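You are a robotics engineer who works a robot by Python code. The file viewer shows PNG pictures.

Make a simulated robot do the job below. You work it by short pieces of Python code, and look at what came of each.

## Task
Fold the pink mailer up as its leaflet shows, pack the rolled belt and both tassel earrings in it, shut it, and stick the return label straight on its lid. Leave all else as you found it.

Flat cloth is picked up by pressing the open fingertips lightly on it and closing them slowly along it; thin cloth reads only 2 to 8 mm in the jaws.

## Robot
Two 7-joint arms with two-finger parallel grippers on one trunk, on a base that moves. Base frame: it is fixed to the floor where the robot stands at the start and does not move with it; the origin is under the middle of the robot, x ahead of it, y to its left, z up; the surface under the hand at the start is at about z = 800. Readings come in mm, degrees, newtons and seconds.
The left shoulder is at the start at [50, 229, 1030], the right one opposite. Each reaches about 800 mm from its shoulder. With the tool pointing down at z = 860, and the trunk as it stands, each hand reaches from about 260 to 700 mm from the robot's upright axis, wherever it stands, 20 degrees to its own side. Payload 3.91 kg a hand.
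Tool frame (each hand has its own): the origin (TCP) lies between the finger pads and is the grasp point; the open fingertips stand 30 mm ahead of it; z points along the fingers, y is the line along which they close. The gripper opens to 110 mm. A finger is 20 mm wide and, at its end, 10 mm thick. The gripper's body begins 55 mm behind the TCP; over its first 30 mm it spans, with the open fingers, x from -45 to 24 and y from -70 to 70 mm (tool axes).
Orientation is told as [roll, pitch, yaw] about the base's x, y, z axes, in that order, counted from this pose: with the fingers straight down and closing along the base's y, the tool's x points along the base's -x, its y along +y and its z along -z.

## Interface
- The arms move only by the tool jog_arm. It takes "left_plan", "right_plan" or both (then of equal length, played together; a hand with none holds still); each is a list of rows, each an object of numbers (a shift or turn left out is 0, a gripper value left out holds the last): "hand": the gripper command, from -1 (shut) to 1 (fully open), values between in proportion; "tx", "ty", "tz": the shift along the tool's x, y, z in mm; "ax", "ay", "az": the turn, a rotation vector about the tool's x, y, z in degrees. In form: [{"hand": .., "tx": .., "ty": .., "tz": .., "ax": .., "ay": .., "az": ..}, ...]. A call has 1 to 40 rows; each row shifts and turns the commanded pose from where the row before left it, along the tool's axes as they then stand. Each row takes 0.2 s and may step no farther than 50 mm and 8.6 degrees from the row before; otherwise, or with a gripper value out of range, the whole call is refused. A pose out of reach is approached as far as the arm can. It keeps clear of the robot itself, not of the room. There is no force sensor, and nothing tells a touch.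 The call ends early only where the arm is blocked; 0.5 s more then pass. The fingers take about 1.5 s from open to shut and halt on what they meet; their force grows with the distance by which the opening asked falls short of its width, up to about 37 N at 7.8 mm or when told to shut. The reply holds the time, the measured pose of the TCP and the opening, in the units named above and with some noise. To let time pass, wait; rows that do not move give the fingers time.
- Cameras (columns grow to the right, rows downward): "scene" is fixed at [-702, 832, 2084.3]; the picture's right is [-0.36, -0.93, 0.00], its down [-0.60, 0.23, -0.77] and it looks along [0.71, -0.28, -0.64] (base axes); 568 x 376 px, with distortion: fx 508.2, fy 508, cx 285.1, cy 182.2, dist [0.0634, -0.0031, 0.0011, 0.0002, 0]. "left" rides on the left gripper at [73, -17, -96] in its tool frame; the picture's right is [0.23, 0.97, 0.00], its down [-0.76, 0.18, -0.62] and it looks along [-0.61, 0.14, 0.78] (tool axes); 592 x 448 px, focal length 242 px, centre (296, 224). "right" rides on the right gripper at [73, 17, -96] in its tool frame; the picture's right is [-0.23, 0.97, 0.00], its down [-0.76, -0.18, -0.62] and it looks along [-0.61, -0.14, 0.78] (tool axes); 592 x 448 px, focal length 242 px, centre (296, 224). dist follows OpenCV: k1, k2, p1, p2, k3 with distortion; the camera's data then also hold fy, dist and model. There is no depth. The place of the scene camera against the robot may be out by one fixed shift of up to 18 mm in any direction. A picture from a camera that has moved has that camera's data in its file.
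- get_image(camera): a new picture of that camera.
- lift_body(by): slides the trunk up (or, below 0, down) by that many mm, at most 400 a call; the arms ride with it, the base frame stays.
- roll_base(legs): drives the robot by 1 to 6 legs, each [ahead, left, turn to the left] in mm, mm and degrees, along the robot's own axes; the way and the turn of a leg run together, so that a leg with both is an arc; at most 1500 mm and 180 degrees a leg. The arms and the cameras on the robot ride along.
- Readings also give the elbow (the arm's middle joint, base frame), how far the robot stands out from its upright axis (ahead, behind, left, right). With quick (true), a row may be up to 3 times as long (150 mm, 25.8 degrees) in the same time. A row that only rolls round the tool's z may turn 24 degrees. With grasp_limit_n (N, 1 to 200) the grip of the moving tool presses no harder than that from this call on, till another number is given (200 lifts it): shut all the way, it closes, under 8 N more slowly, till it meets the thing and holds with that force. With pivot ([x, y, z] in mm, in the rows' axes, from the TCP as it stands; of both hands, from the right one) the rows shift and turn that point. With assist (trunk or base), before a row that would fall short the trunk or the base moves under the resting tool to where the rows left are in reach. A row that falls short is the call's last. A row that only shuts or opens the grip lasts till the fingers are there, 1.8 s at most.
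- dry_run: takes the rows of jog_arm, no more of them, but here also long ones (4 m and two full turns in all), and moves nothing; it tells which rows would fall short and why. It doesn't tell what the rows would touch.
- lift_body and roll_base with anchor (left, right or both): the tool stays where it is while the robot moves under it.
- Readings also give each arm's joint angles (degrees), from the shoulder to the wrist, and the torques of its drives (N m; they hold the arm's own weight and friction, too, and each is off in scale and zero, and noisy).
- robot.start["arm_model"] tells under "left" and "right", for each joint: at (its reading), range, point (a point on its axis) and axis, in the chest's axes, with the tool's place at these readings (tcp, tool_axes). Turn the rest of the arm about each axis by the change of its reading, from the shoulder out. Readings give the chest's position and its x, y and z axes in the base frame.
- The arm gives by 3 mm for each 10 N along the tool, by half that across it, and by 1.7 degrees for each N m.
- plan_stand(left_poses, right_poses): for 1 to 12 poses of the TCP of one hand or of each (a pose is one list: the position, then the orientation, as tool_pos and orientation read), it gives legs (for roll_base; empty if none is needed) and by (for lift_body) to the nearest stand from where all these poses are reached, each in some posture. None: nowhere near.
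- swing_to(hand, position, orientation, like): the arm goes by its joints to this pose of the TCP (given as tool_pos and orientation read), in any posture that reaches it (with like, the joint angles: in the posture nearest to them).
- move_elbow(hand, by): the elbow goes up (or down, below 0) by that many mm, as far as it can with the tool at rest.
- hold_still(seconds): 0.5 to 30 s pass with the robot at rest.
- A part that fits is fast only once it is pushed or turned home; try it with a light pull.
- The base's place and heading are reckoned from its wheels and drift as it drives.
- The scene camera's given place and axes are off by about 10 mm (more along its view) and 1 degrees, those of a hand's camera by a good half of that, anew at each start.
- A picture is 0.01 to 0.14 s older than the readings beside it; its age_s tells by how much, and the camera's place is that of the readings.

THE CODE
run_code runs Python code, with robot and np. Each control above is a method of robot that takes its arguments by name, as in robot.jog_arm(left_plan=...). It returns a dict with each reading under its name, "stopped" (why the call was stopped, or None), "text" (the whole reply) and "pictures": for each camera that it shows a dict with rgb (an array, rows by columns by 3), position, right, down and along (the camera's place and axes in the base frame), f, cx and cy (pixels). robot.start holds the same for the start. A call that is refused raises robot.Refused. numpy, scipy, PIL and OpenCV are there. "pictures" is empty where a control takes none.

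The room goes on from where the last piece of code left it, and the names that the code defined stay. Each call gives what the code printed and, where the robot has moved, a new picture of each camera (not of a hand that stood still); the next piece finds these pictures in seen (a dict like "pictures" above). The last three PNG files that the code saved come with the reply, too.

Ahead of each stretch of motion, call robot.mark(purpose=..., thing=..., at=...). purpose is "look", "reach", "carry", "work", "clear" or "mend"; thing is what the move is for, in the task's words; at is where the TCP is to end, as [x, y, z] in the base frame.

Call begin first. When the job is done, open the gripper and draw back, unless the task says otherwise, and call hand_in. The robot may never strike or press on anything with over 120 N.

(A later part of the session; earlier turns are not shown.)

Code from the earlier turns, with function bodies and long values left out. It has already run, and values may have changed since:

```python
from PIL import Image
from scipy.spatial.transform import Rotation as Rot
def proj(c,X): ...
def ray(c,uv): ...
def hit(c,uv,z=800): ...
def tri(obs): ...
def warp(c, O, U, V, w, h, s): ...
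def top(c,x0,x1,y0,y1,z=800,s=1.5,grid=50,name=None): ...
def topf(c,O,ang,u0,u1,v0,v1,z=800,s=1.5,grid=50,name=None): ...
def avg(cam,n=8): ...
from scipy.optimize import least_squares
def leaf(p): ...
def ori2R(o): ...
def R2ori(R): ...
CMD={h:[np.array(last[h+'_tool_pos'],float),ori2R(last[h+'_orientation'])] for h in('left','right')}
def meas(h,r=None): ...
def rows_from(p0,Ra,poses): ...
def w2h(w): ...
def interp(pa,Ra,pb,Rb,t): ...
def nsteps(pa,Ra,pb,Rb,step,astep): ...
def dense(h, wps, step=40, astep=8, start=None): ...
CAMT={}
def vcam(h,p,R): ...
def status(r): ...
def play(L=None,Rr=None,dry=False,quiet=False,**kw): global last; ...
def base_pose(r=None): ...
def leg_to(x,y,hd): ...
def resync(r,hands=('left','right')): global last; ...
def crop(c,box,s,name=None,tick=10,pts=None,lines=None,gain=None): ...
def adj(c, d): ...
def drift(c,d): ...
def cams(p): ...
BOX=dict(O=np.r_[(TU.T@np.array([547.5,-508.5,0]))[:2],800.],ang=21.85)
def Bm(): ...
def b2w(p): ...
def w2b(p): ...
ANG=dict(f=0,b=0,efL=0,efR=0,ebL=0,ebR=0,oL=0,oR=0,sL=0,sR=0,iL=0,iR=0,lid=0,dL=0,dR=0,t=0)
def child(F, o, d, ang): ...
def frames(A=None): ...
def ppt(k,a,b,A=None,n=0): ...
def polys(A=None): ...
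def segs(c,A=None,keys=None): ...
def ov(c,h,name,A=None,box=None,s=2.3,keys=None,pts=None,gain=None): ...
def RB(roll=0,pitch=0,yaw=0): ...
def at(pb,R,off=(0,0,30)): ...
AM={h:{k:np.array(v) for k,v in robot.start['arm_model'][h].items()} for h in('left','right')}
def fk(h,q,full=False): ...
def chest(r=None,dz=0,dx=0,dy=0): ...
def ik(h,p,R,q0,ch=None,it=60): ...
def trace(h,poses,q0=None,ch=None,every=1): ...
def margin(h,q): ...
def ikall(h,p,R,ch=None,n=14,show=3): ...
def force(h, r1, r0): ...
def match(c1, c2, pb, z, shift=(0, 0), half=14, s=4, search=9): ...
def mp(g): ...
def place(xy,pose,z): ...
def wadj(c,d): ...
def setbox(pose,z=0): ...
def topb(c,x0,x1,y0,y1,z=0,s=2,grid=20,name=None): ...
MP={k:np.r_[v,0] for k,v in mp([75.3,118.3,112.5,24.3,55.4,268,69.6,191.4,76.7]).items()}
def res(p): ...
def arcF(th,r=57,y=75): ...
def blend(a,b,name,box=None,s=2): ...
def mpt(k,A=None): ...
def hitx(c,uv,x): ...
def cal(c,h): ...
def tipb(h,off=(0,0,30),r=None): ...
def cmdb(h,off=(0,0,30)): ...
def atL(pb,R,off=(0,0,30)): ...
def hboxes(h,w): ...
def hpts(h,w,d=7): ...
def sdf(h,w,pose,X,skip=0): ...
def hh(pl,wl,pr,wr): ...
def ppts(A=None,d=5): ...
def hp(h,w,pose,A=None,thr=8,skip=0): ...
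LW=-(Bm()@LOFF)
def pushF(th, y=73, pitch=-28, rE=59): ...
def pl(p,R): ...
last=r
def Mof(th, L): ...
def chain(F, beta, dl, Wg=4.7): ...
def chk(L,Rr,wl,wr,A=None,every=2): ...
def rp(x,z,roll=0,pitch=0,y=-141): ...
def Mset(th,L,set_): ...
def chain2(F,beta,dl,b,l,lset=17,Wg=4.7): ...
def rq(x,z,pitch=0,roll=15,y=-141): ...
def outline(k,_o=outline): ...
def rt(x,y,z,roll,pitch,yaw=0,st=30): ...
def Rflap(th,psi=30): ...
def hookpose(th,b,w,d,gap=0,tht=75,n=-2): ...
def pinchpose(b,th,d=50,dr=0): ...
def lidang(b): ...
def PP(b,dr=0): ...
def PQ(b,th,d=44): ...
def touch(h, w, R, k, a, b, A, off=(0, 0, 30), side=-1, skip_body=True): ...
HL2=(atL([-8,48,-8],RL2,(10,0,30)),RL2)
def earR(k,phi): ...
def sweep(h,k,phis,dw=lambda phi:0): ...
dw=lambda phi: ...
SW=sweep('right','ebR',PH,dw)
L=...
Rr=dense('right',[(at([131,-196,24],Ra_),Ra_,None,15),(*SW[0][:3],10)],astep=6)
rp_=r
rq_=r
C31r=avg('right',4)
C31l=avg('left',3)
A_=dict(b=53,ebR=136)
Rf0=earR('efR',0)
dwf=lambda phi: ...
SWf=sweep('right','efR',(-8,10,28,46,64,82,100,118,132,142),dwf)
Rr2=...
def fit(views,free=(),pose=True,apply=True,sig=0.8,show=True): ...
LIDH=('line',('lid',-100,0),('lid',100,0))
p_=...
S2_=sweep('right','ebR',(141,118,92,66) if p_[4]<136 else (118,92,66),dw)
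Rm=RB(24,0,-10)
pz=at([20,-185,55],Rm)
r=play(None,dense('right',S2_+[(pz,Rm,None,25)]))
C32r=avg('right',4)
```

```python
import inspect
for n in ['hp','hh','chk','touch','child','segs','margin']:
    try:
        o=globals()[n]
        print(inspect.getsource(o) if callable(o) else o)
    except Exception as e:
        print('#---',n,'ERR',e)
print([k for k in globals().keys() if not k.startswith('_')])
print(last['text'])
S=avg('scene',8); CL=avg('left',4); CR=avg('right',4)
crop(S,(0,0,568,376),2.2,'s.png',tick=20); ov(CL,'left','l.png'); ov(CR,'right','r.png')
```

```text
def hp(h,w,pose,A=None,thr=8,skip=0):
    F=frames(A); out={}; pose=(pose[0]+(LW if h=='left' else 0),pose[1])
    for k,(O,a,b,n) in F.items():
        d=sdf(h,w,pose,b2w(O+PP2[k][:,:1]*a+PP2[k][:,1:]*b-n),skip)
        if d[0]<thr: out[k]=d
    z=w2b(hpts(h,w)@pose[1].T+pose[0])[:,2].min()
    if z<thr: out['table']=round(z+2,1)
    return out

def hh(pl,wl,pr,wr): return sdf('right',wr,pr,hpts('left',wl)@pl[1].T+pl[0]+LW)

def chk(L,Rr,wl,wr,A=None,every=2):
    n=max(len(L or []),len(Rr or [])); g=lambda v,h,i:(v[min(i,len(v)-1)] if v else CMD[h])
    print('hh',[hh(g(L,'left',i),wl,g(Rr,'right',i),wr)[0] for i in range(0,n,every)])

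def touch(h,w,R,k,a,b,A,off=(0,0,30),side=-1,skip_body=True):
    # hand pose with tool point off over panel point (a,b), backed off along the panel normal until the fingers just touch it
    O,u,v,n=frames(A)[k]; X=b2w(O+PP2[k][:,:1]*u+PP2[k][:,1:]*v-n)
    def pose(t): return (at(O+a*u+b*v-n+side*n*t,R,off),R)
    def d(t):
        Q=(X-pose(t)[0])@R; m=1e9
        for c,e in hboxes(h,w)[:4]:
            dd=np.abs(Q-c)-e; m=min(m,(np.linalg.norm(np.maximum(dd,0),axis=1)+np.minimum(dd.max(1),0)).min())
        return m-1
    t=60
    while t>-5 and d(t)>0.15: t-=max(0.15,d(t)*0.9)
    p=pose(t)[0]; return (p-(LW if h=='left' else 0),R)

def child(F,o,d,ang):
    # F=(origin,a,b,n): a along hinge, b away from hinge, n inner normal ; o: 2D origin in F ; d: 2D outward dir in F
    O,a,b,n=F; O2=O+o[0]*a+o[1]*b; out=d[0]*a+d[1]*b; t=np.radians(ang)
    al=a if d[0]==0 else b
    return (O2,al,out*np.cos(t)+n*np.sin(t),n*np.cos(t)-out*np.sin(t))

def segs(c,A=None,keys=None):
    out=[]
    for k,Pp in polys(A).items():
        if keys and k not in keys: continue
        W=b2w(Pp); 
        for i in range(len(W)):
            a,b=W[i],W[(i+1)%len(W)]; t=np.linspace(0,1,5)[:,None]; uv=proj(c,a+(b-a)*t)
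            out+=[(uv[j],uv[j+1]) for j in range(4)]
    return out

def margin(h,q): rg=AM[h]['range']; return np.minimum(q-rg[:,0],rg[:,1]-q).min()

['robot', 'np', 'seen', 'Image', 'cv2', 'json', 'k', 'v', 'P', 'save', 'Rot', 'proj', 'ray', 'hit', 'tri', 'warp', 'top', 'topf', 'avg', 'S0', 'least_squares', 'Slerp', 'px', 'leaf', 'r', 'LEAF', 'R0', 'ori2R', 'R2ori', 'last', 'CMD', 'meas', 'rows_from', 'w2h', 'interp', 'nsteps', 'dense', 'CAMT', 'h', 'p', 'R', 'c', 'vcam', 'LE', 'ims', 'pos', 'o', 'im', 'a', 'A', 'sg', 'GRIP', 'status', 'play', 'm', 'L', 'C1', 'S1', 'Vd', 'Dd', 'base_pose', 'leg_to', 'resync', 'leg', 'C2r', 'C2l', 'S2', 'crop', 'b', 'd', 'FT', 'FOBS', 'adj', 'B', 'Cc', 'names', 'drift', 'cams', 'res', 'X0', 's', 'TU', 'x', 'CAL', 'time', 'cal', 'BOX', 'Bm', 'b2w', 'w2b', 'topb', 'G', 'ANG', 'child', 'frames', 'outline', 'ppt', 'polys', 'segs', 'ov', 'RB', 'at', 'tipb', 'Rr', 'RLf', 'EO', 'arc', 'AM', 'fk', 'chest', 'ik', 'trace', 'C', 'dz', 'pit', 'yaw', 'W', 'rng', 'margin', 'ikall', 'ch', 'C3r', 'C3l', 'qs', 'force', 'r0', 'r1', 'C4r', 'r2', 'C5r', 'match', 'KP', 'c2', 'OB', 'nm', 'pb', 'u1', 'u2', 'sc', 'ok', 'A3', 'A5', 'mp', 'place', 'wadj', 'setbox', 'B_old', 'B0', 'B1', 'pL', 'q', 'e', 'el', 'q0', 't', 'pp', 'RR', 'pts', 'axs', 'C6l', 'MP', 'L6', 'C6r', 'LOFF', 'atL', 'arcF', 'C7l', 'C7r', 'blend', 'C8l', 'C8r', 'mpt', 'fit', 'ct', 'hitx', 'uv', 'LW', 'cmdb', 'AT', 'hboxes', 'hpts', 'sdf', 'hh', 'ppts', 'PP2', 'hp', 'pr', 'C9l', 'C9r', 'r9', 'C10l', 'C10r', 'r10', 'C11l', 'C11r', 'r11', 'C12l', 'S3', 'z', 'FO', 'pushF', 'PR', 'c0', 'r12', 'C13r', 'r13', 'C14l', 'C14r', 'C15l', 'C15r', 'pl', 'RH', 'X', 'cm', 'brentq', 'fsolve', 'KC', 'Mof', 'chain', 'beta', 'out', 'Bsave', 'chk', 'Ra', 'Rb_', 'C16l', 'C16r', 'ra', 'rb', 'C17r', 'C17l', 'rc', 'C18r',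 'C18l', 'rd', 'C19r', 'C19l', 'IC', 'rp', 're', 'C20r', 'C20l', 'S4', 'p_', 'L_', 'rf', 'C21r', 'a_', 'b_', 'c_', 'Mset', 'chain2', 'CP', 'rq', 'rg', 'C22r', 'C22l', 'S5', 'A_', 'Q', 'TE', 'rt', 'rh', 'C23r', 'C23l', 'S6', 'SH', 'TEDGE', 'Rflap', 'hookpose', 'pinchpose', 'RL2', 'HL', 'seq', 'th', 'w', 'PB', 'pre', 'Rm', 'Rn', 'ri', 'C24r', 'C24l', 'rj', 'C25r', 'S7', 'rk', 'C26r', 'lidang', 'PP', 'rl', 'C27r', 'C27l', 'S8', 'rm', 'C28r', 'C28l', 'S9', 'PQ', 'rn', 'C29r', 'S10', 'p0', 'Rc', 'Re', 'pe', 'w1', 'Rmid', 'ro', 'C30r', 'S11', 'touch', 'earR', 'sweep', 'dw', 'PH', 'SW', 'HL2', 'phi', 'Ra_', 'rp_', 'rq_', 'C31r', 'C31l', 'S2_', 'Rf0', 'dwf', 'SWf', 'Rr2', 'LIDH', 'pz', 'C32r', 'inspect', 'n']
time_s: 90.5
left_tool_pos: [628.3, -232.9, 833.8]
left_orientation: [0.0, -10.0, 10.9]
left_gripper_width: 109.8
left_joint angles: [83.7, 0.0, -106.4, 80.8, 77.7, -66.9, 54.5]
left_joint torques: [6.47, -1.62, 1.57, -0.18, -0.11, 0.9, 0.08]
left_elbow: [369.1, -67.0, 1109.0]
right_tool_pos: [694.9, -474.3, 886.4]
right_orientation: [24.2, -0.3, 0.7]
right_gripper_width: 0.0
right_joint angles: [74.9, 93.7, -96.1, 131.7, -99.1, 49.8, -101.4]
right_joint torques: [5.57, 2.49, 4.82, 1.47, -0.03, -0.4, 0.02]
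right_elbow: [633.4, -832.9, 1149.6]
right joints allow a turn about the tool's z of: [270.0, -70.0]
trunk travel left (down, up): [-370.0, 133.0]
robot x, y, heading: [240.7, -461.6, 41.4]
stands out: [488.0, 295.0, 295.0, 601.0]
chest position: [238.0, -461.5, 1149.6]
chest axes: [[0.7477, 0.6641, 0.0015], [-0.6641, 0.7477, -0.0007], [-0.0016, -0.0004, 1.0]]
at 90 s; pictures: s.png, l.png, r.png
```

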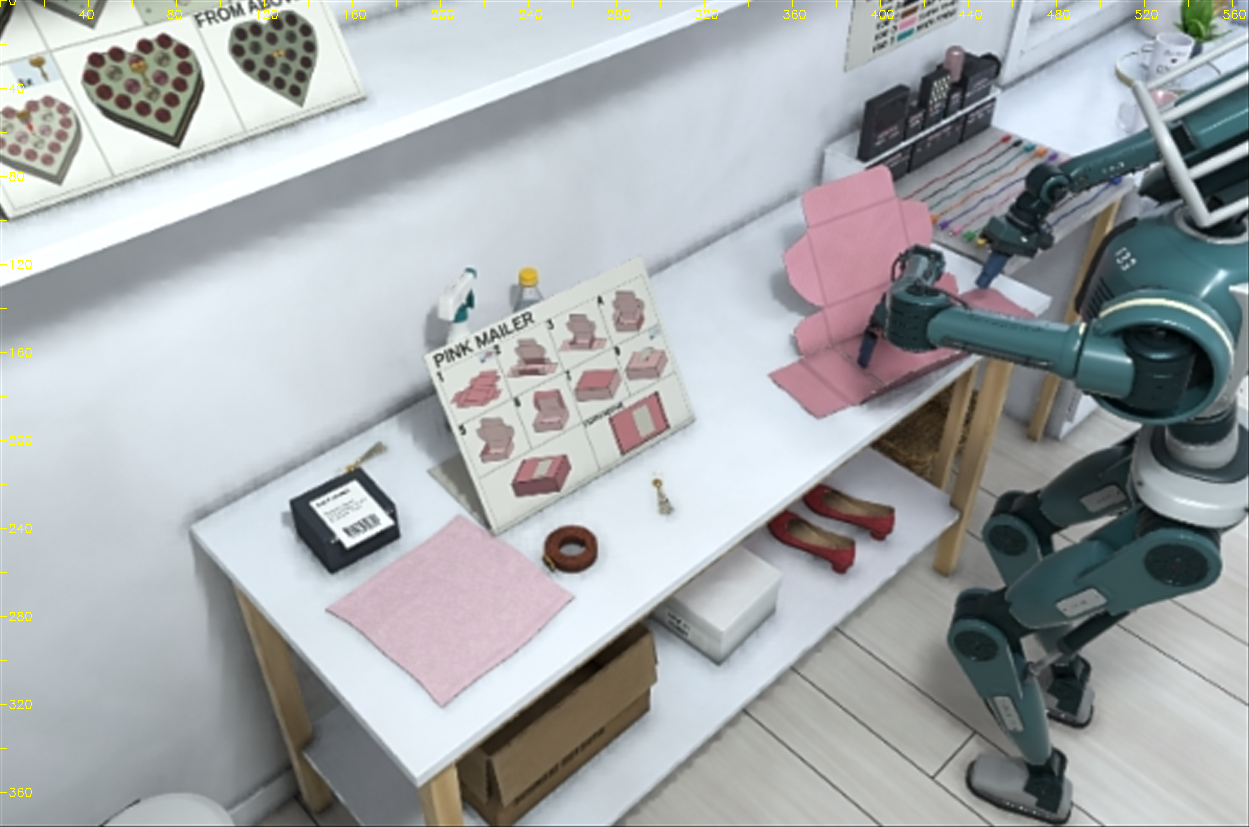

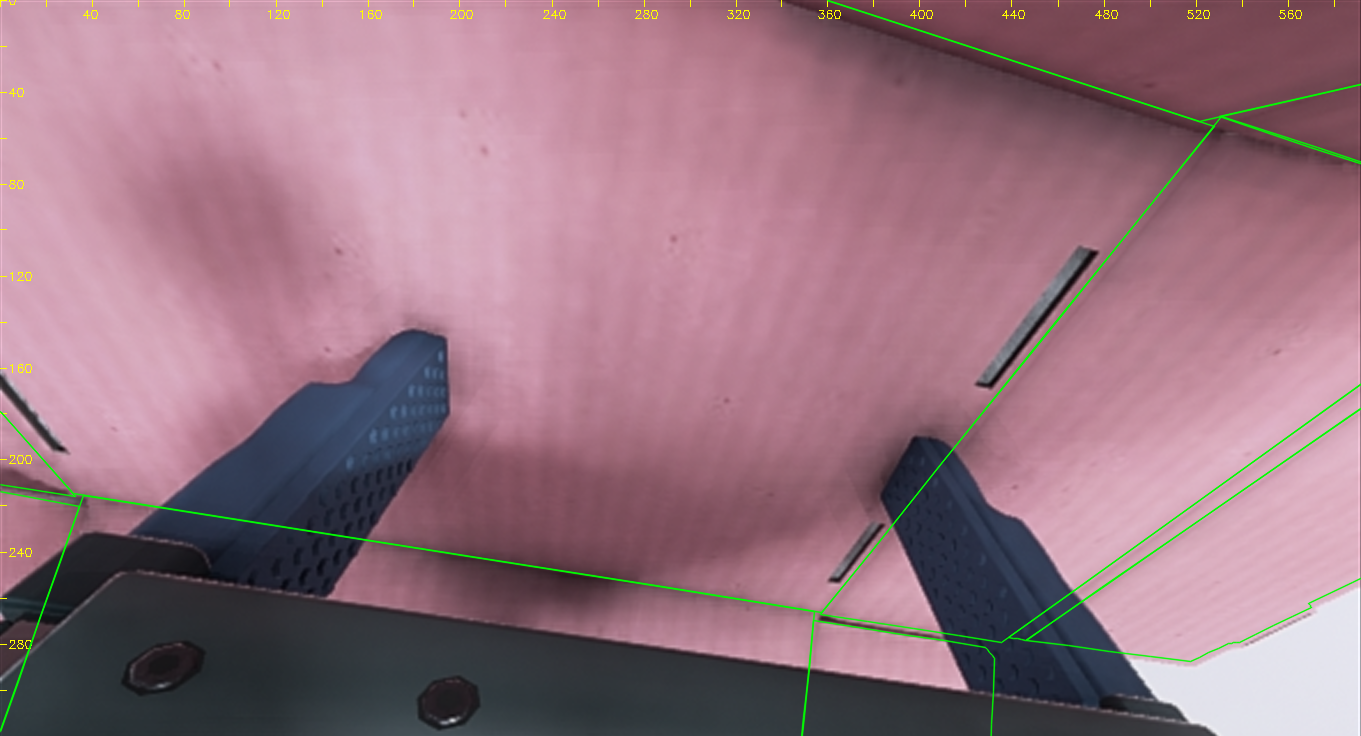

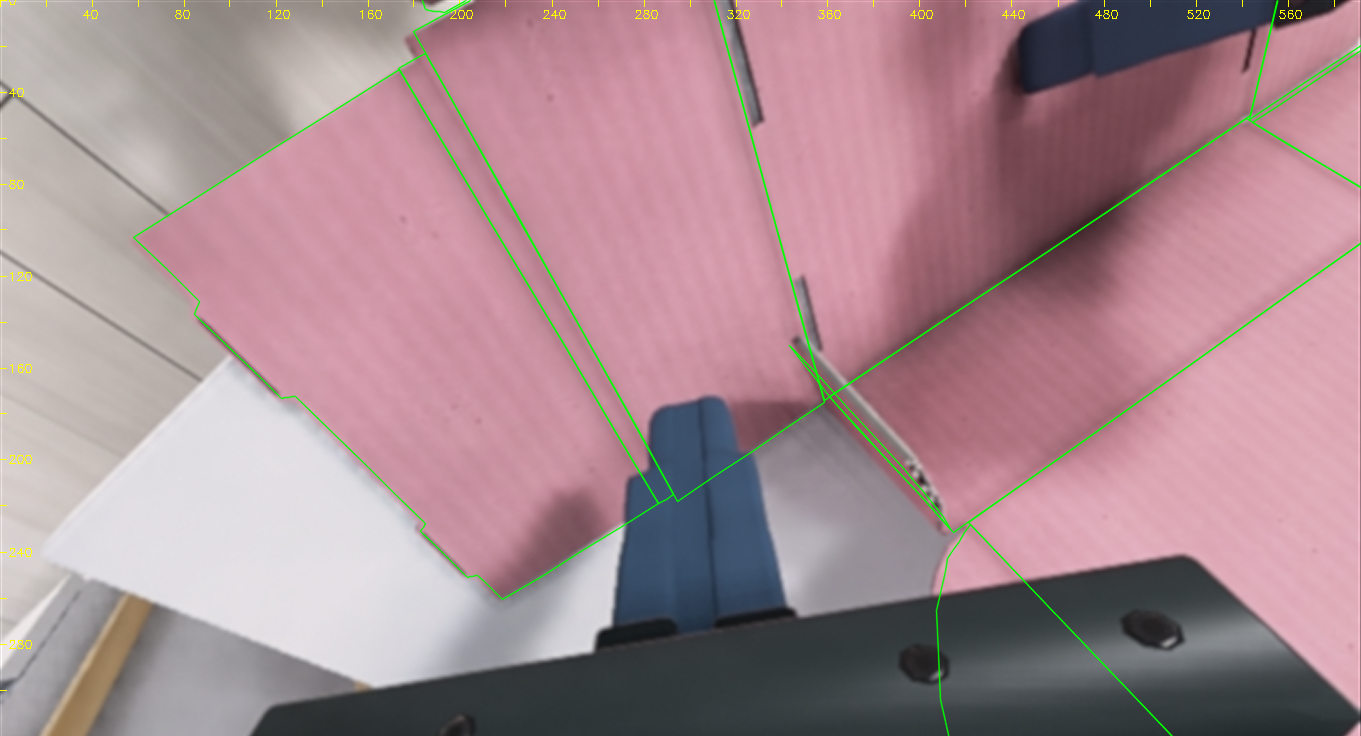

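```python
for k in ['efR','ebR','oR','sR','iR','f','b','lid','t']: print(k,outline(k))
for f in (59,66,75,90):
    print(f,[np.round(ppt('efR',a,b,{'f':f,'efR':90})).astype(int).tolist() for a,b in outline('efR')])
for h in('left','right'): print(h,AM[h]['range'].tolist())
ov(C31r,'right','a.png',A={'ebR':120}); 
```

```text
efR [(3.3, 0), (70, 0), (66, 49), (54.2, 72.0), (7, 72.0), (3.3, 68)]
ebR [(3.3, 0), (70, 0), (66, 49), (54.2, 72.0), (7, 72.0), (3.3, 68)]
oR [(-76.7, 0), (76.7, 0), (76.7, 73.0), (-76.7, 73.0)]
sR [(-72.7, 0), (72.7, 0), (72.7, 7.1), (-72.7, 7.1)]
iR [(-72.5, 0), (72.5, 0), (69.6, 69.7), (54, 69.7), (52.5, 72.7), (27.5, 72.7), (26, 69.7), (-26, 69.7), (-27.5, 72.7), (-52.5, 72.7), (-54, 69.7), (-69.6, 69.7)]
f [(-115.7, 0), (115.7, 0), (115.7, 72.0), (11, 72.0), (7, 64.0), (0, 61.0), (-7, 64.0), (-11, 72.0), (-115.7, 72.0)]
b [(-115.7, 0), (115.7, 0), (115.7, 71.7), (-115.7, 71.7)]
lid [(-109, 0), (109, 0), (109, 147.5), (-109, 147.5)]
t [(-105, 0), (105, 0), (104, 51), (99, 62), (88, 66.0), (-88, 66.0), (-99, 62), (-104, 51)]
59 [[-77, -116, 3], [-111, -116, 60], [-67, -116, 82], [-42, -116, 84], [-17, -116, 43], [-19, -116, 38]]
66 [[-77, -116, 3], [-104, -116, 64], [-57, -116, 80], [-32, -116, 79], [-12, -116, 36], [-15, -116, 31]]
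75 [[-76, -116, 3], [-94, -116, 68], [-45, -116, 76], [-20, -116, 71], [-8, -116, 25], [-11, -116, 21]]
90 [[-75, -116, 3], [-75, -116, 70], [-26, -116, 66], [-3, -116, 54], [-3, -116, 7], [-7, -116, 3]]
left [[-66.0, 170.0], [-23.0, 147.0], [-147.0, 147.0], [2.0, 144.0], [-164.0, 164.0], [-115.0, 115.0], [-172.0, 172.0]]
right [[-66.0, 170.0], [-23.0, 147.0], [-147.0, 147.0], [2.0, 144.0], [-164.0, 164.0], [-115.0, 115.0], [-172.0, 172.0]]
at 90 s; pictures: a.png
```

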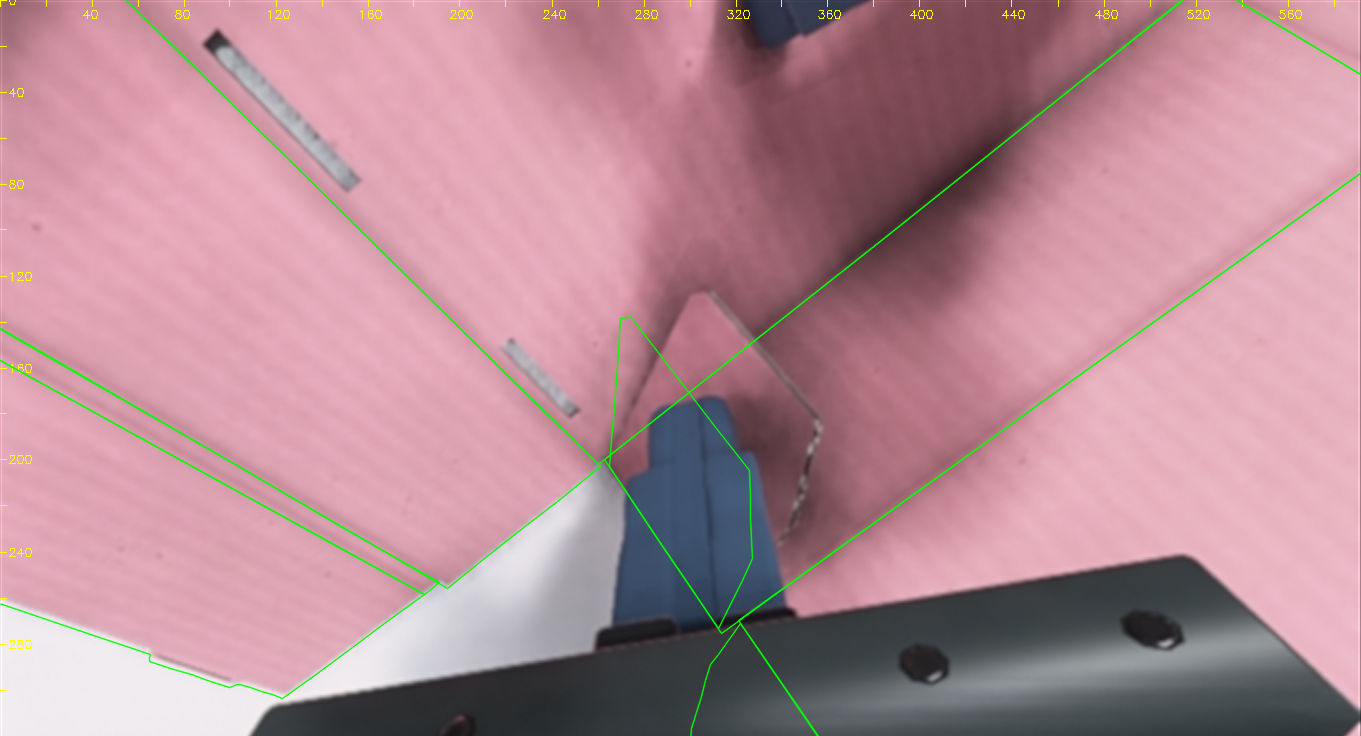

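```python
def chest_at(xb,yb,hd,dz=0):
    p=b2w([xb,yb,0]); o,C=chest(); b=base_pose(); Rz=Rot.from_euler('z',BOX['ang']+hd-b[2],degrees=True).as_matrix()
    o2=Rz@(o-np.r_[b[:2],0])+np.r_[p[:2],dz]; return o2,Rz@C
def rollR(h,o,th,w,roll,x=0,bb=52,yaw=0,pitch=0):
    s=1 if h=='left' else -1; k='L' if h=='left' else 'R'
    A={'o'+k:o,'s'+k:th/2,'i'+k:th/2}; R=RB(-s*roll,pitch,yaw)
    # inner finger's tip on the inner wall's outside
    O,u,v,n=frames(A)['i'+k]; nb=b2w(n)-b2w([0,0,0]); c=O+x*u+bb*v-2*n
    ny=nb@R[:,1]*(-s)   # >0: contact on the finger's back edge
    yy=-s*(w/2+5+5*np.tanh(ny*6)); p=at(c,R,(0,yy,30))
    return (p-(LW if h=='left' else 0),R),A
ch=chest_at(-440,-10,0)
SWf=sweep('right','efR',(-8,10,30,50,70,90,105,120,132,136),dwf)
q=trace('right',SWf,q0=[60,60,-90,120,-90,50,-100],ch=ch)
print('roll')
PL=[rollR('right',o,th,w,rl,x)[0] for o,th,w,rl,x in [(0,0,0,45,-60),(20,0,0,45,-50),(45,0,0,45,-20),(70,0,30,40,0),(90,10,60,30,0),(92,50,70,15,0),(92,90,70,0,0),(92,130,56,0,0),(90,180,9,0,0)]]
q=trace('right',PL,q0=q,ch=ch)
for p,R in PL: print(w2b(p+R@[0,0,30]).round())
trace('left',[CMD['left']],ch=ch)
print(b2w([-440,-10,0]),leg_to(*b2w([-440,-10,0])[:2],BOX['ang']))
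```

```text
0 [  61   74  -91  134 -111   44 -123] err 0.0 elbow [-299. -530.  296.]
1 [  63   72  -89  131 -106   47 -125] err 0.0 elbow [-289. -526.  296.]
2 [  65   68  -87  127 -102   52 -125] err 0.0 elbow [-266. -516.  291.]
3 [  67   63  -86  123 -101   57 -123] err 0.0 elbow [-243. -503.  286.]
4 [  69   57  -86  119 -100   61 -120] err 0.0 elbow [-218. -487.  283.]
5 [  71   52  -86  117 -100   65 -117] err 0.0 elbow [-194. -468.  280.]
6 [  72   48  -87  116 -100   67 -114] err 0.0 elbow [-180. -455.  280.]
7 [  73   45  -87  114 -100   70 -112] err 0.0 elbow [-167. -442.  279.]
8 [  73   42  -88  114 -100   71 -109] err 0.0 elbow [-158. -430.  279.]
9 [  74   42  -89  114 -100   71 -108] err 0.0 elbow [-155. -427.  279.]
roll
0 [  15   64  -33   99  -72   66 -171] err 0.0 elbow [-337. -511.  211.]
1 [  11   57  -17  103  -80   79 -162] err 0.0 elbow [-337. -494.  180.]
2 [  24   53  -21  103  -81   83 -153] err 0.0 elbow [-295. -481.  180.]
3 [  41   53  -38  104  -82   80 -144] err 0.0 elbow [-251. -478.  210.]
4 [  59   51  -58  107  -87   79 -131] err 0.0 elbow [-207. -467.  248.]
5 [  78   43  -81  106  -91   80 -117] err 0.0 elbow [-153. -431.  299.]
6 [  88   30  -97  101  -93   83 -108] err 0.0 elbow [-112. -374.  336.]
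7 [  85   29  -99  100  -96   79 -108] err 0.0 elbow [-112. -371.  320.]
8 [  83   32 -100  100  -98   77 -110] err 0.0 elbow [-118. -381.  310.]
[ -60. -258.   -9.]
[ -50. -250.   36.]
[ -20. -220.   85.]
[   0. -185.  107.]
[  -0. -145.  112.]
[  -0. -116.  101.]
[  0. -98.  78.]
[ -0. -97.  42.]
[   0. -114.   21.]
0 [  77   25 -100  101   65  -76   81] err 0.0 elbow [-111.  333.  279.]
[ 212.63105959 -376.562045    803.38559049] [12.287283866799052, 89.79289390801415, -30.682474732915274]
at 90 s; pictures: none, as the robot has not moved
```

```python
HLcmd=[CMD['left'][0].copy(),CMD['left'][1].copy()]; rprev=last
tgt=b2w([-440,-10,0]); leg=leg_to(tgt[0],tgt[1],BOX['ang'])
robot.mark(purpose='reach',thing='front right ear of the mailer',at=b2w([-95,-300,85]).tolist())
r=robot.roll_base(legs=[leg],anchor='left'); print(r['text'])
resync(r); print(tipb('left'),tipb('right'),R2ori(Bm().T@CMD['right'][1]))
C33l=avg('left',4); C33r=avg('right',4)
ov(C33l,'left','l.png'); ov(C33r,'right','r.png')
```

```text
time_s: 95.2
left_tool_pos: [629.6, -234.6, 833.5]
left_orientation: [-0.1, -10.3, 10.7]
left_gripper_width: 109.7
left_joint angles: [86.3, 23.7, -109.6, 102.5, 70.8, -69.0, 84.8]
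left_joint torques: [6.08, -2.15, 2.18, -0.4, -0.24, 1.1, -0.03]
left_elbow: [484.3, 14.8, 1122.1]
right_tool_pos: [594.3, -620.8, 886.5]
right_orientation: [24.2, -0.2, -30.4]
right_gripper_width: 0.0
right_joint angles: [74.9, 93.6, -96.0, 131.6, -99.0, 49.9, -101.3]
right_joint torques: [5.25, 2.5, 4.63, 1.17, 0.06, -0.49, -0.01]
right_elbow: [359.3, -898.3, 1149.8]
trunk travel left (down, up): [-370.0, 133.0]
robot x, y, heading: [210.2, -375.7, 10.5]
stands out: [471.0, 295.0, 399.0, 602.0]
chest position: [210.0, -375.0, 1150.6]
chest axes: [[0.9831, 0.1831, 0.0016], [-0.1831, 0.9831, -0.0002], [-0.0016, -0.0001, 1.0]]
[ 1.54773944 49.39067519  2.39790333] [-102.25015659 -311.75354385   55.75097273] [ 24.2         -0.2        -41.11752527]
at 95 s; pictures: scene, right, l.png, r.png
```

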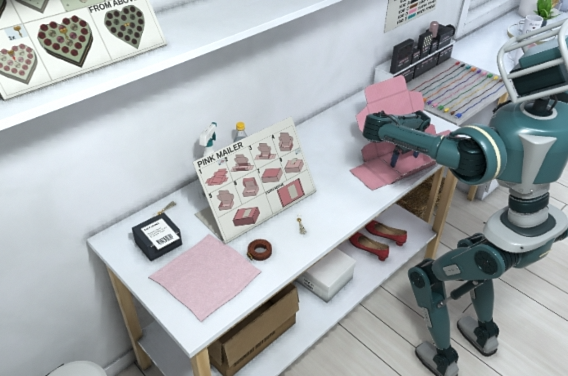

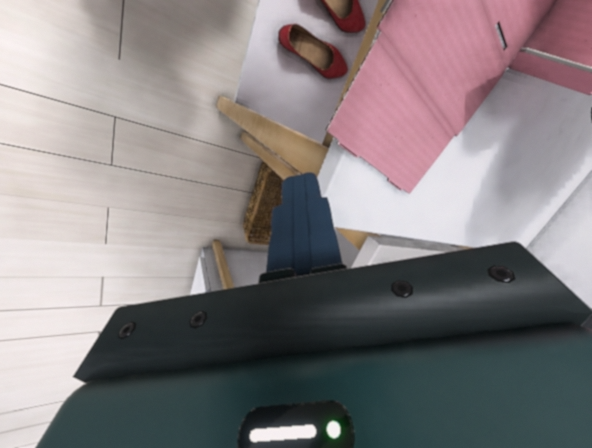

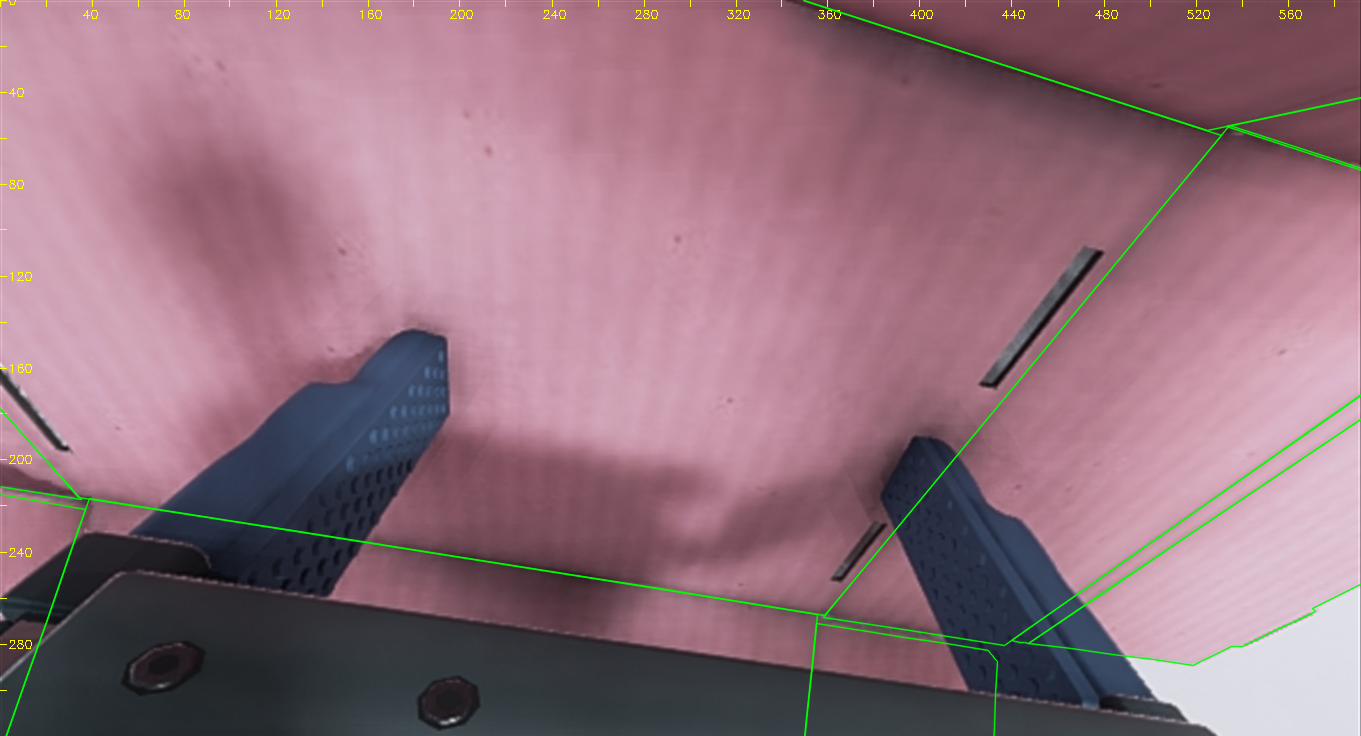

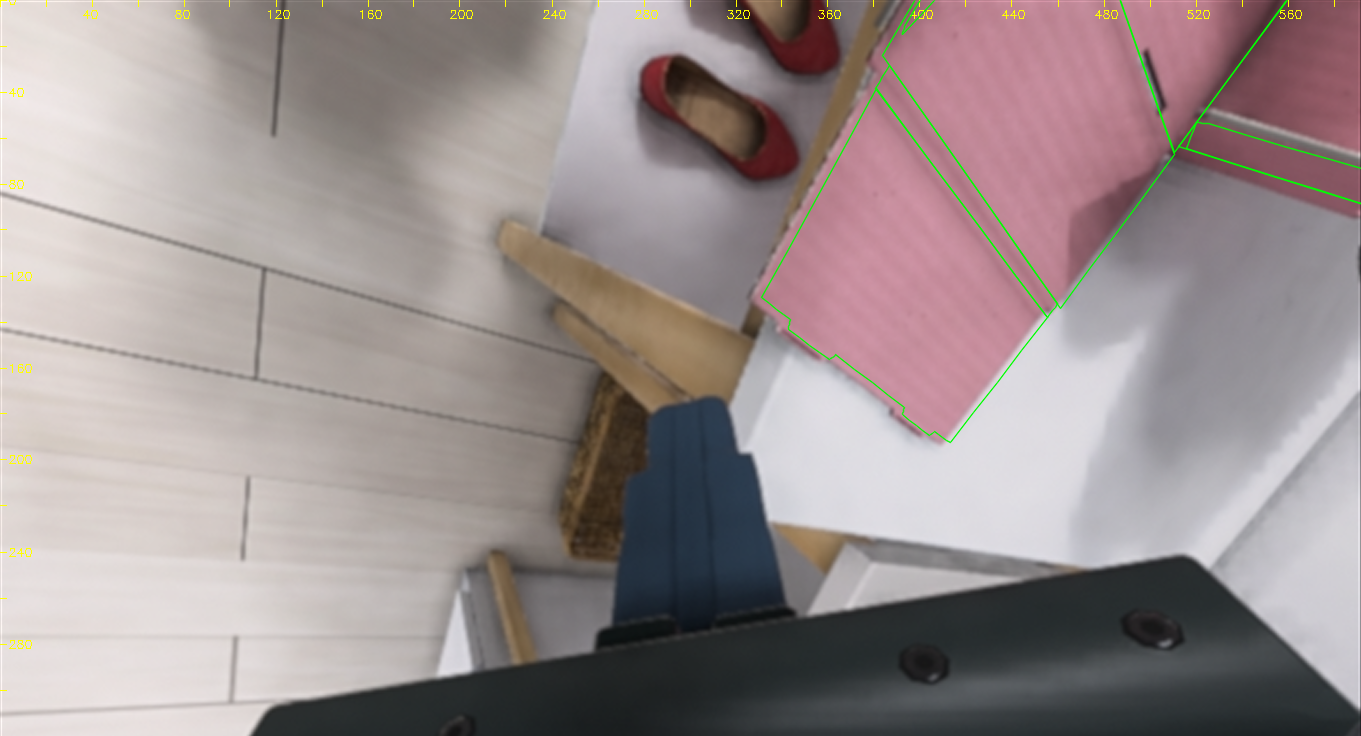

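```python
r33=last
RD={k:v for k,v in globals().items() if isinstance(v,dict) and 'left_joint torques' in v}
RD['start']=robot.start
for k,v in sorted(RD.items(),key=lambda t:t[1]['time_s']):
    print(k,v['time_s'],np.round(v['left_tool_pos']),np.round(v['left_joint angles']).astype(int).tolist(),v['left_joint torques'])
crop(C33r,(310,0,540,210),5,'r.png',gain=2)
a=crop(C33l,(0,150,110,250),6,gain=2); b=crop(C33l,(340,200,450,300),6,gain=2); c=crop(C33l,(460,30,570,130),6,gain=2); d=crop(C33l,(482,220,592,320),6,gain=2)
Image.fromarray(np.vstack([np.hstack([a,b]),np.hstack([c,d])])).save('l.png')
print({k:np.round(v,1).tolist() for k,v in MP.items()})
```

```text
start 0.0 [ 352.  455. 1101.] [-1, 120, 20, 90, 122, -107, 11] [5.54, 10.87, 5.12, -2.54, -0.01, -0.03, 0.05]
r0 11.6 [ 502.   16. 1090.] [-5, 114, 12, 137, 59, -62, 83] [5.54, 8.79, 5.24, -2.32, -0.79, 0.12, 0.09]
r1 12.4 [ 502.   15. 1091.] [-5, 114, 12, 137, 59, -62, 83] [5.24, 8.65, 5.07, -2.33, -0.83, 0.09, 0.05]
r2 13.9 [ 502.   16. 1091.] [-5, 114, 12, 137, 59, -62, 83] [5.34, 9.33, 5.79, -2.07, -0.74, 0.06, 0.04]
r9 25.7 [ 620. -210.  878.] [86, 35, -106, 116, 50, -70, 82] [13.27, 0.55, 7.56, -0.28, -1.3, 0.18, 0.07]
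r10 27.4 [ 584. -220.  881.] [85, 37, -106, 124, 47, -74, 87] [11.57, 0.36, 6.02, -0.01, -0.86, 0.06, 0.03]
r11 28.5 [ 538. -231.  868.] [83, 39, -109, 132, 41, -77, 94] [9.68, 0.43, 5.23, 1.44, -0.42, 0.03, -0.03]
r12 36.6 [ 538. -231.  868.] [83, 39, -109, 132, 41, -77, 94] [9.73, 0.58, 5.19, 1.35, -0.62, -0.04, 0.07]
r13 39.6 [ 649. -205.  860.] [84, 32, -106, 108, 50, -66, 79] [10.4, -0.49, 4.79, -1.6, -0.89, 0.45, 0.11]
ra 51.5 [592. -48. 888.] [90, 18, -104, 73, 94, -77, -65] [15.33, -0.19, 6.0, -0.57, -0.01, 0.01, 0.06]
rb 53.8 [595. -46. 834.] [84, 15, -105, 67, 91, -72, -67] [6.58, 0.0, 0.22, -1.09, -0.43, 0.73, 0.04]
rc 54.8 [595. -46. 834.] [84, 15, -105, 67, 91, -72, -67] [6.66, 0.65, 0.67, -0.45, -0.5, 0.93, 0.1]
rd 56.7 [595. -46. 834.] [84, 15, -105, 67, 91, -72, -67] [6.84, 0.37, 0.92, -0.67, -0.35, 0.97, 0.28]
re 59.1 [595. -46. 834.] [84, 15, -105, 67, 91, -72, -68] [7.03, 0.54, 1.0, -0.21, -0.14, 0.81, 0.66]
rf 61.1 [595. -46. 834.] [84, 15, -105, 67, 91, -73, -68] [6.04, -0.26, 0.64, -0.83, -0.1, 0.8, 0.55]
rg 64.0 [595. -46. 834.] [84, 15, -105, 67, 91, -73, -68] [6.53, 0.45, 0.88, -0.77, -0.19, 0.95, 0.52]
rh 65.7 [595. -46. 834.] [84, 15, -105, 67, 91, -73, -68] [6.83, 0.55, 0.86, -0.35, -0.14, 0.87, 0.54]
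ri 69.6 [ 611. -288.  834.] [84, -4, -108, 86, 75, -68, 64] [5.79, -0.19, 0.53, -0.47, -0.07, 0.56, 0.08]
rj 73.0 [ 611. -288.  834.] [84, -4, -108, 86, 75, -68, 64] [5.72, -0.74, 0.4, -0.75, -0.25, 0.55, 0.07]
rk 73.8 [ 611. -288.  834.] [84, -4, -108, 86, 75, -68, 64] [5.63, -0.48, 0.93, -0.78, -0.25, 0.79, 0.03]
rl 76.0 [ 611. -288.  834.] [84, -4, -108, 86, 75, -68, 64] [6.45, -0.66, 0.45, -0.49, -0.16, 0.48, 0.1]
rm 77.8 [ 611. -288.  834.] [84, -4, -108, 86, 75, -68, 64] [5.39, -1.02, 0.61, -1.02, -0.03, 0.44, 0.1]
rn 81.3 [ 611. -288.  834.] [84, -4, -108, 86, 75, -68, 64] [5.87, -0.1, 0.75, -0.62, -0.23, 0.56, 0.09]
ro 85.1 [ 611. -288.  834.] [84, -4, -107, 86, 75, -68, 64] [5.86, -0.07, 0.18, -0.51, -0.14, 0.49, 0.07]
rp_ 86.8 [ 628. -233.  834.] [84, 0, -106, 81, 78, -67, 54] [7.47, -1.76, 1.5, -0.92, -0.3, 0.72, 0.01]
rq_ 88.9 [ 628. -233.  834.] [84, 0, -106, 81, 78, -67, 54] [6.47, -1.31, 1.72, 0.09, -0.13, 1.12, -0.06]
rprev 90.5 [ 628. -233.  834.] [84, 0, -106, 81, 78, -67, 54] [6.47, -1.62, 1.57, -0.18, -0.11, 0.9, 0.08]
r 95.2 [ 630. -235.  834.] [86, 24, -110, 102, 71, -69, 85] [6.08, -2.15, 2.18, -0.4, -0.24, 1.1, -0.03]
last 95.2 [ 630. -235.  834.] [86, 24, -110, 102, 71, -69, 85] [6.08, -2.15, 2.18, -0.4, -0.24, 1.1, -0.03]
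r33 95.2 [ 630. -235.  834.] [86, 24, -110, 102, 71, -69, 85] [6.08, -2.15, 2.18, -0.4, -0.24, 1.1, -0.03]
{'bFL': [-75.3, 118.3, 0.0], 'bBL': [75.3, 118.3, 0.0], 'sLF1': [-55.4, 112.5, 0.0], 'sLF2': [-24.3, 112.5, 0.0], 'sLB1': [24.3, 112.5, 0.0], 'sLB2': [55.4, 112.5, 0.0], 'liF': [-69.6, 268.0, 0.0], 'liB': [69.6, 268.0, 0.0], 'loF': [-76.7, 191.4, 0.0], 'bFR': [-75.3, -118.3, 0.0], 'bBR': [75.3, -118.3, 0.0], 'sRF1': [-55.4, -112.5, 0.0], 'sRF2': [-24.3, -112.5, 0.0], 'sRB1': [24.3, -112.5, 0.0], 'sRB2': [55.4, -112.5, 0.0], 'riF': [-69.6, -268.0, 0.0], 'riB': [69.6, -268.0, 0.0], 'roF': [-76.7, -191.4, 0.0], 'fwR': [-147.4, -115.7, 0.0], 'fwL': [-147.4, 115.7, 0.0], 'lfe2': [-129.6, 187.7, 0.0], 'dL1': [212.0, 170.5, 0.0], 'dR1': [212.0, -170.5, 0.0], 'dL2': [265.0, 170.5, 0.0], 'dR2': [265.0, -170.5, 0.0], 'dR3': [287.3, -109.5, 0.0], 'dL3': [287.3, 109.5, 0.0]}
at 95 s; pictures: r.png, l.png
```

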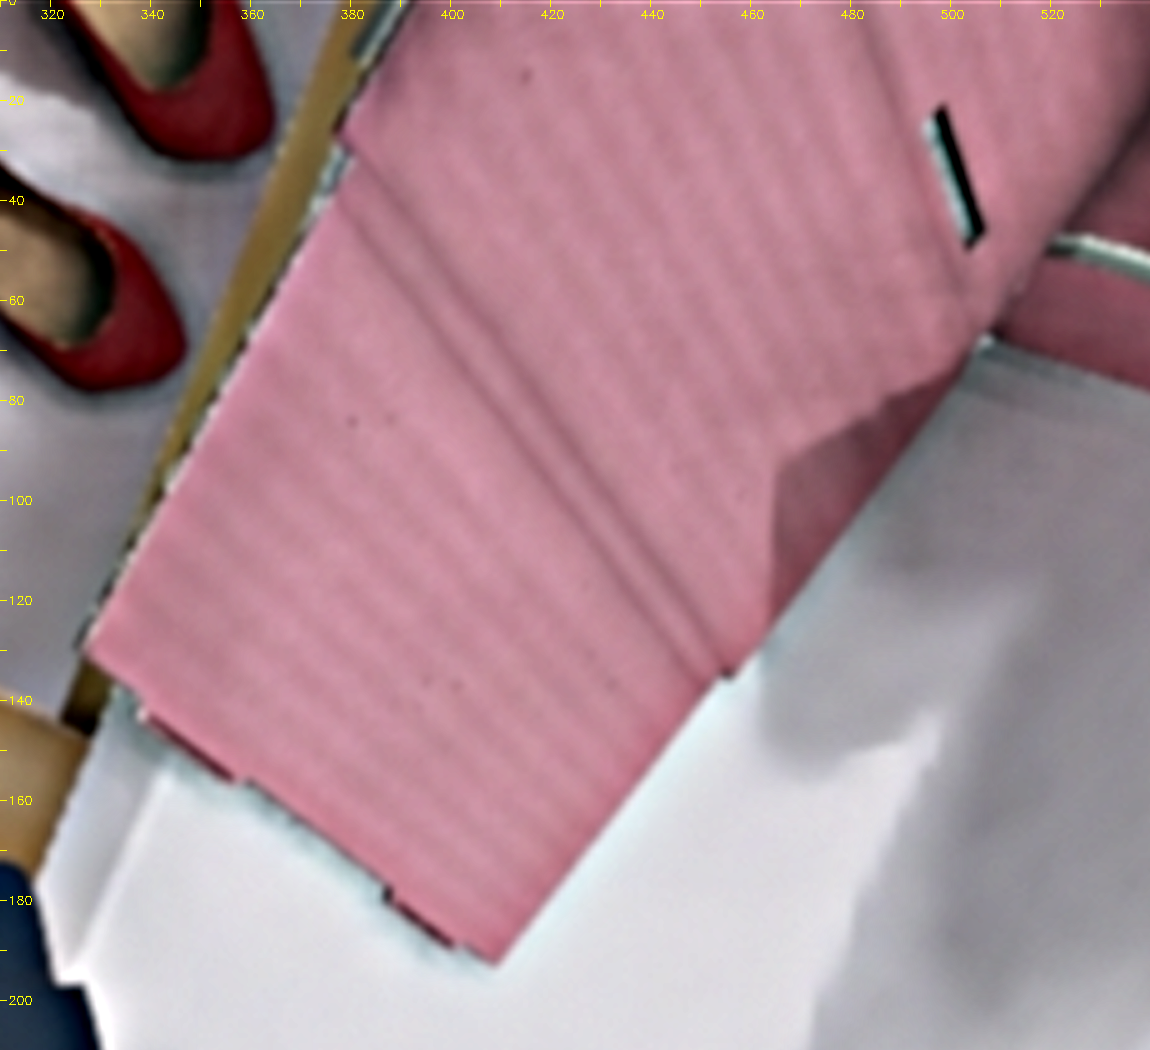

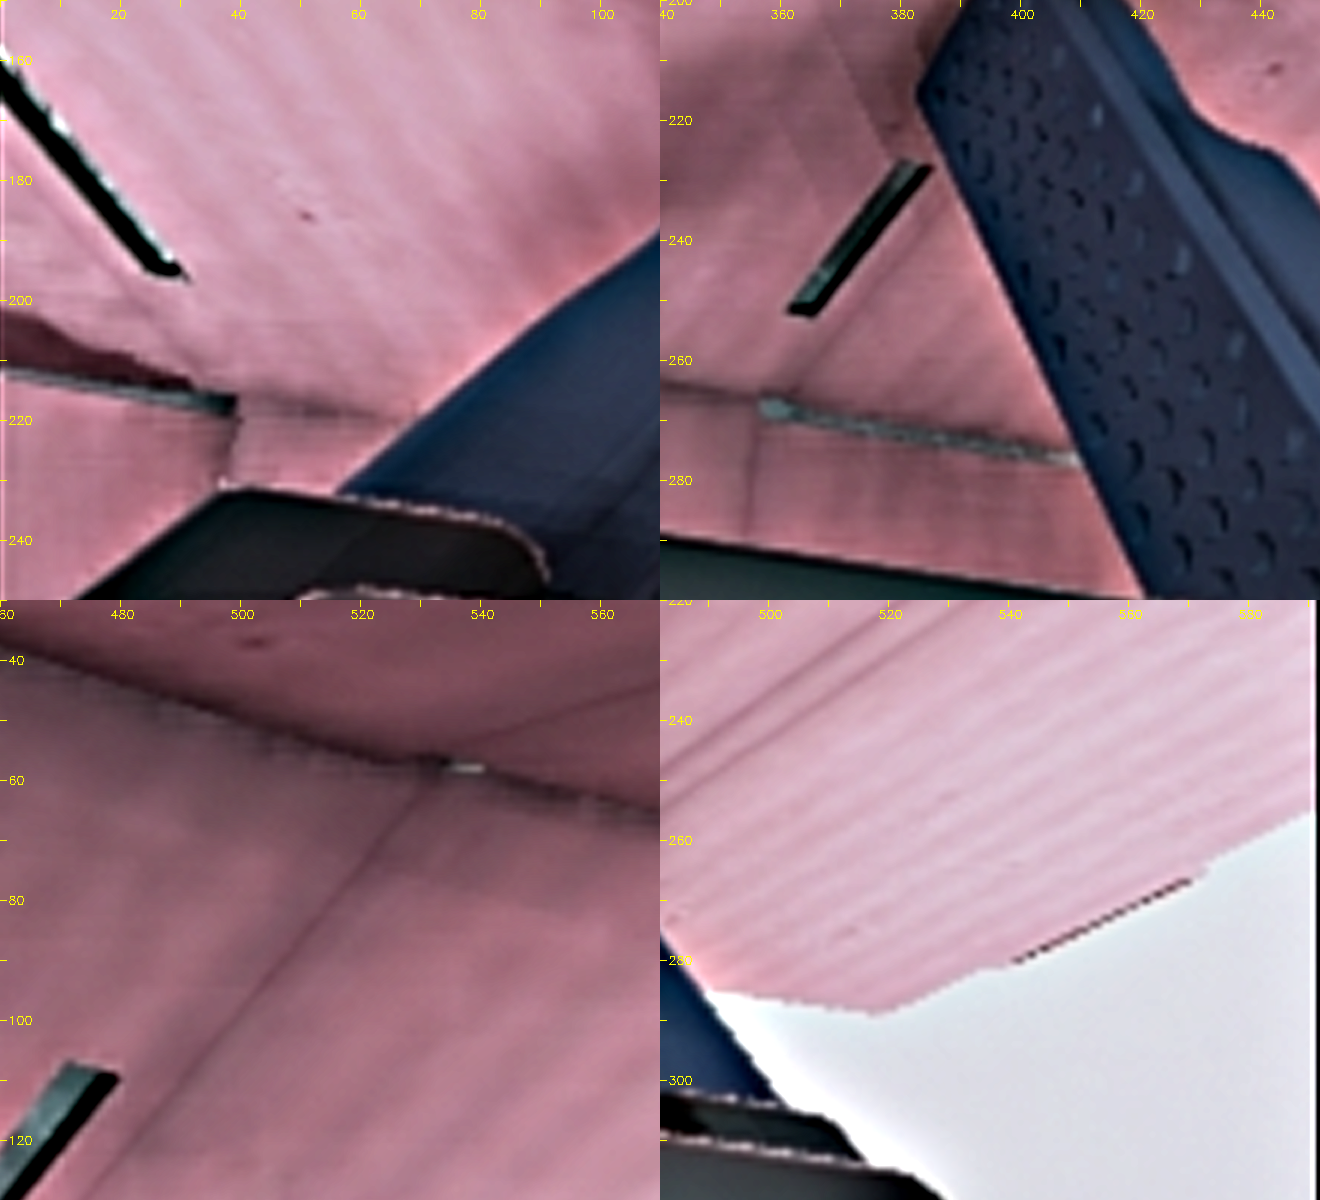

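```python
def mpose(h,n=8):
    L=[robot.get_image(camera=h) for i in range(n)]
    p=np.mean([l[h+'_tool_pos'] for l in L],0); R=Rot.from_matrix([ori2R(l[h+'_orientation']) for l in L]).mean().as_matrix(); return p,R
try:
    p,R=mpose('right'); print(p,CMD['right'][0]); CMD['right']=[p-np.array([0.3,0.8,1.5]),R]
except Exception as e: print('ERR',e)
fit([(C33r,'right',{'riF':(327,130.5),'riB':(409,193),'roF':(377.5,26.5),'sRB1':(496.3,22.5),'sRB2':(505,47.5)}),
     (C33l,'left',{'sRB2':(27.5,196),'sLB1':(383,227),'sLB2':(363.7,252.3),'sLF1':(475.5,108),'liB':(519,289.3)})])
CMD['left']=HLcmd
print(BOX,cmdb('left'),tipb('left'),cmdb('right'))
SWf=sweep('right','efR',(-8,10,30,50,70,90,105,120,130,134),dwf)
for phi,w in zip((-8,10,30,50,70,90,105,120,130,134),SWf):
    A={'efR':phi,'f':ANG['f']+dwf(phi)}
    print(phi,w2b(w[0]+w[1]@[0,0,30]).round(),hp('right',0,w[:2],A),hh(meas('left'),110,w[:2],0))
```

```text
ERR 'right_tool_pos'
pose [-0.9 -1.  -0. ] +- [1.  2.  0.1] {} cam [[0.5, 1.7, 2.1], [-0.5, -1.6, 0.4]]
res [ 0.2  1.4  1.7 -0.3  0.2  0.6  0.1  0.8 -0.  -0.2 -0.4 -0.   0.1 -0.2 -1.4  0.3 -0.2 -0.  -0.1 -0.1 -1.   0.2  0.3  0.3  0.2 -1.  -0.  -0.  -0. ]
{'O': array([ 642.37312977, -286.07979326,  803.38559049]), 'ang': np.float64(10.716068976891341)} [ 2.77447091 49.01809954 -6.26351822] [ 2.47409838 50.40477556  2.39790333] [-101.31461839 -310.7420816    55.75097273]
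-8 [-115. -170.   26.] {'efR': (1.1, 2)} (166.8, 4)
10 [ -95. -173.   33.] {'efR': (1.1, 0)} (162.2, 0)
30 [ -73. -169.   37.] {'efR': (1.1, 0)} (150.1, 0)
50 [ -57. -161.   39.] {'efR': (1.1, 0)} (137.0, 0)
70 [ -44. -146.   42.] {'efR': (1.1, 0)} (119.8, 0)
90 [ -38. -127.   45.] {'efR': (1.1, 0)} (100.0, 0)
105 [ -38. -114.   46.] {'efR': (1.1, 0)} (86.6, 0)
120 [ -41. -101.   46.] {'efR': (1.0, 0)} (73.3, 4)
130 [-46. -91.  45.] {'efR': (1.1, 0)} (61.3, 4)
134 [-47. -88.  44.] {'efR': (1.1, 0)} (57.9, 4)
at 95 s; pictures: none, as the robot has not moved
```

```python
def campose(c,h):
    t=CAMT[h]; A=np.c_[c['right'],c['down'],c['along']]; B=np.c_[t['right'],t['down'],t['along']]
    R=Rot.from_matrix(A@np.linalg.inv(B)).as_matrix(); return c['position']-R@t['position'],R
def mpose(h,n=10): return campose(avg(h,n),h)
p,R=mpose('right'); print(p,CMD['right'][0],R2ori(R)); CMD['right']=[p-np.array([0.3,0.8,1.0]),R]
W=[(at([-124,-200,32],SWf[0][1]),SWf[0][1],None,35)]+SWf
Rr=dense('right',W)
print(len(Rr),[ (hp('right',0,w[:2])) for w in Rr[:8]])
robot.mark(purpose='work',thing='fold the front right ear in',at=SWf[-1][0].tolist())
r34=play(None,Rr)
C34r=avg('right',4); C34l=avg('left',4)
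ov(C34r,'right','r.png',A={'efR':136,'f':ANG['f']-5})
```

```text
[ 595.088598   -622.06385398  886.31816855] [ 594.3 -620.8  886.5] [ 24.05743389  -0.16407564 -30.5918453 ]
17 [{}, {}, {}, {}, {}, {}, {}, {}]
left pos [ 631.1 -233.7  834.7] ori [-0.1, -10.3, 10.8] w 109.7 | err [0.8 2.2 9.8] [-0.  -0.3  0. ] q [86, 24, -110, 103, 71, -69, 85]
right pos [ 614.6 -389.6  878. ] ori [16.5, -0.1, 10.9] w 0.0 | err [0.6 0.4 1.7] [0.4 0.1 0.2] q [81, 42, -96, 114, -96, 66, -108]
t 99.5 stopped None chest [211.0, -375.8, 1149.1]
at 100 s; pictures: scene, right, r.png
```

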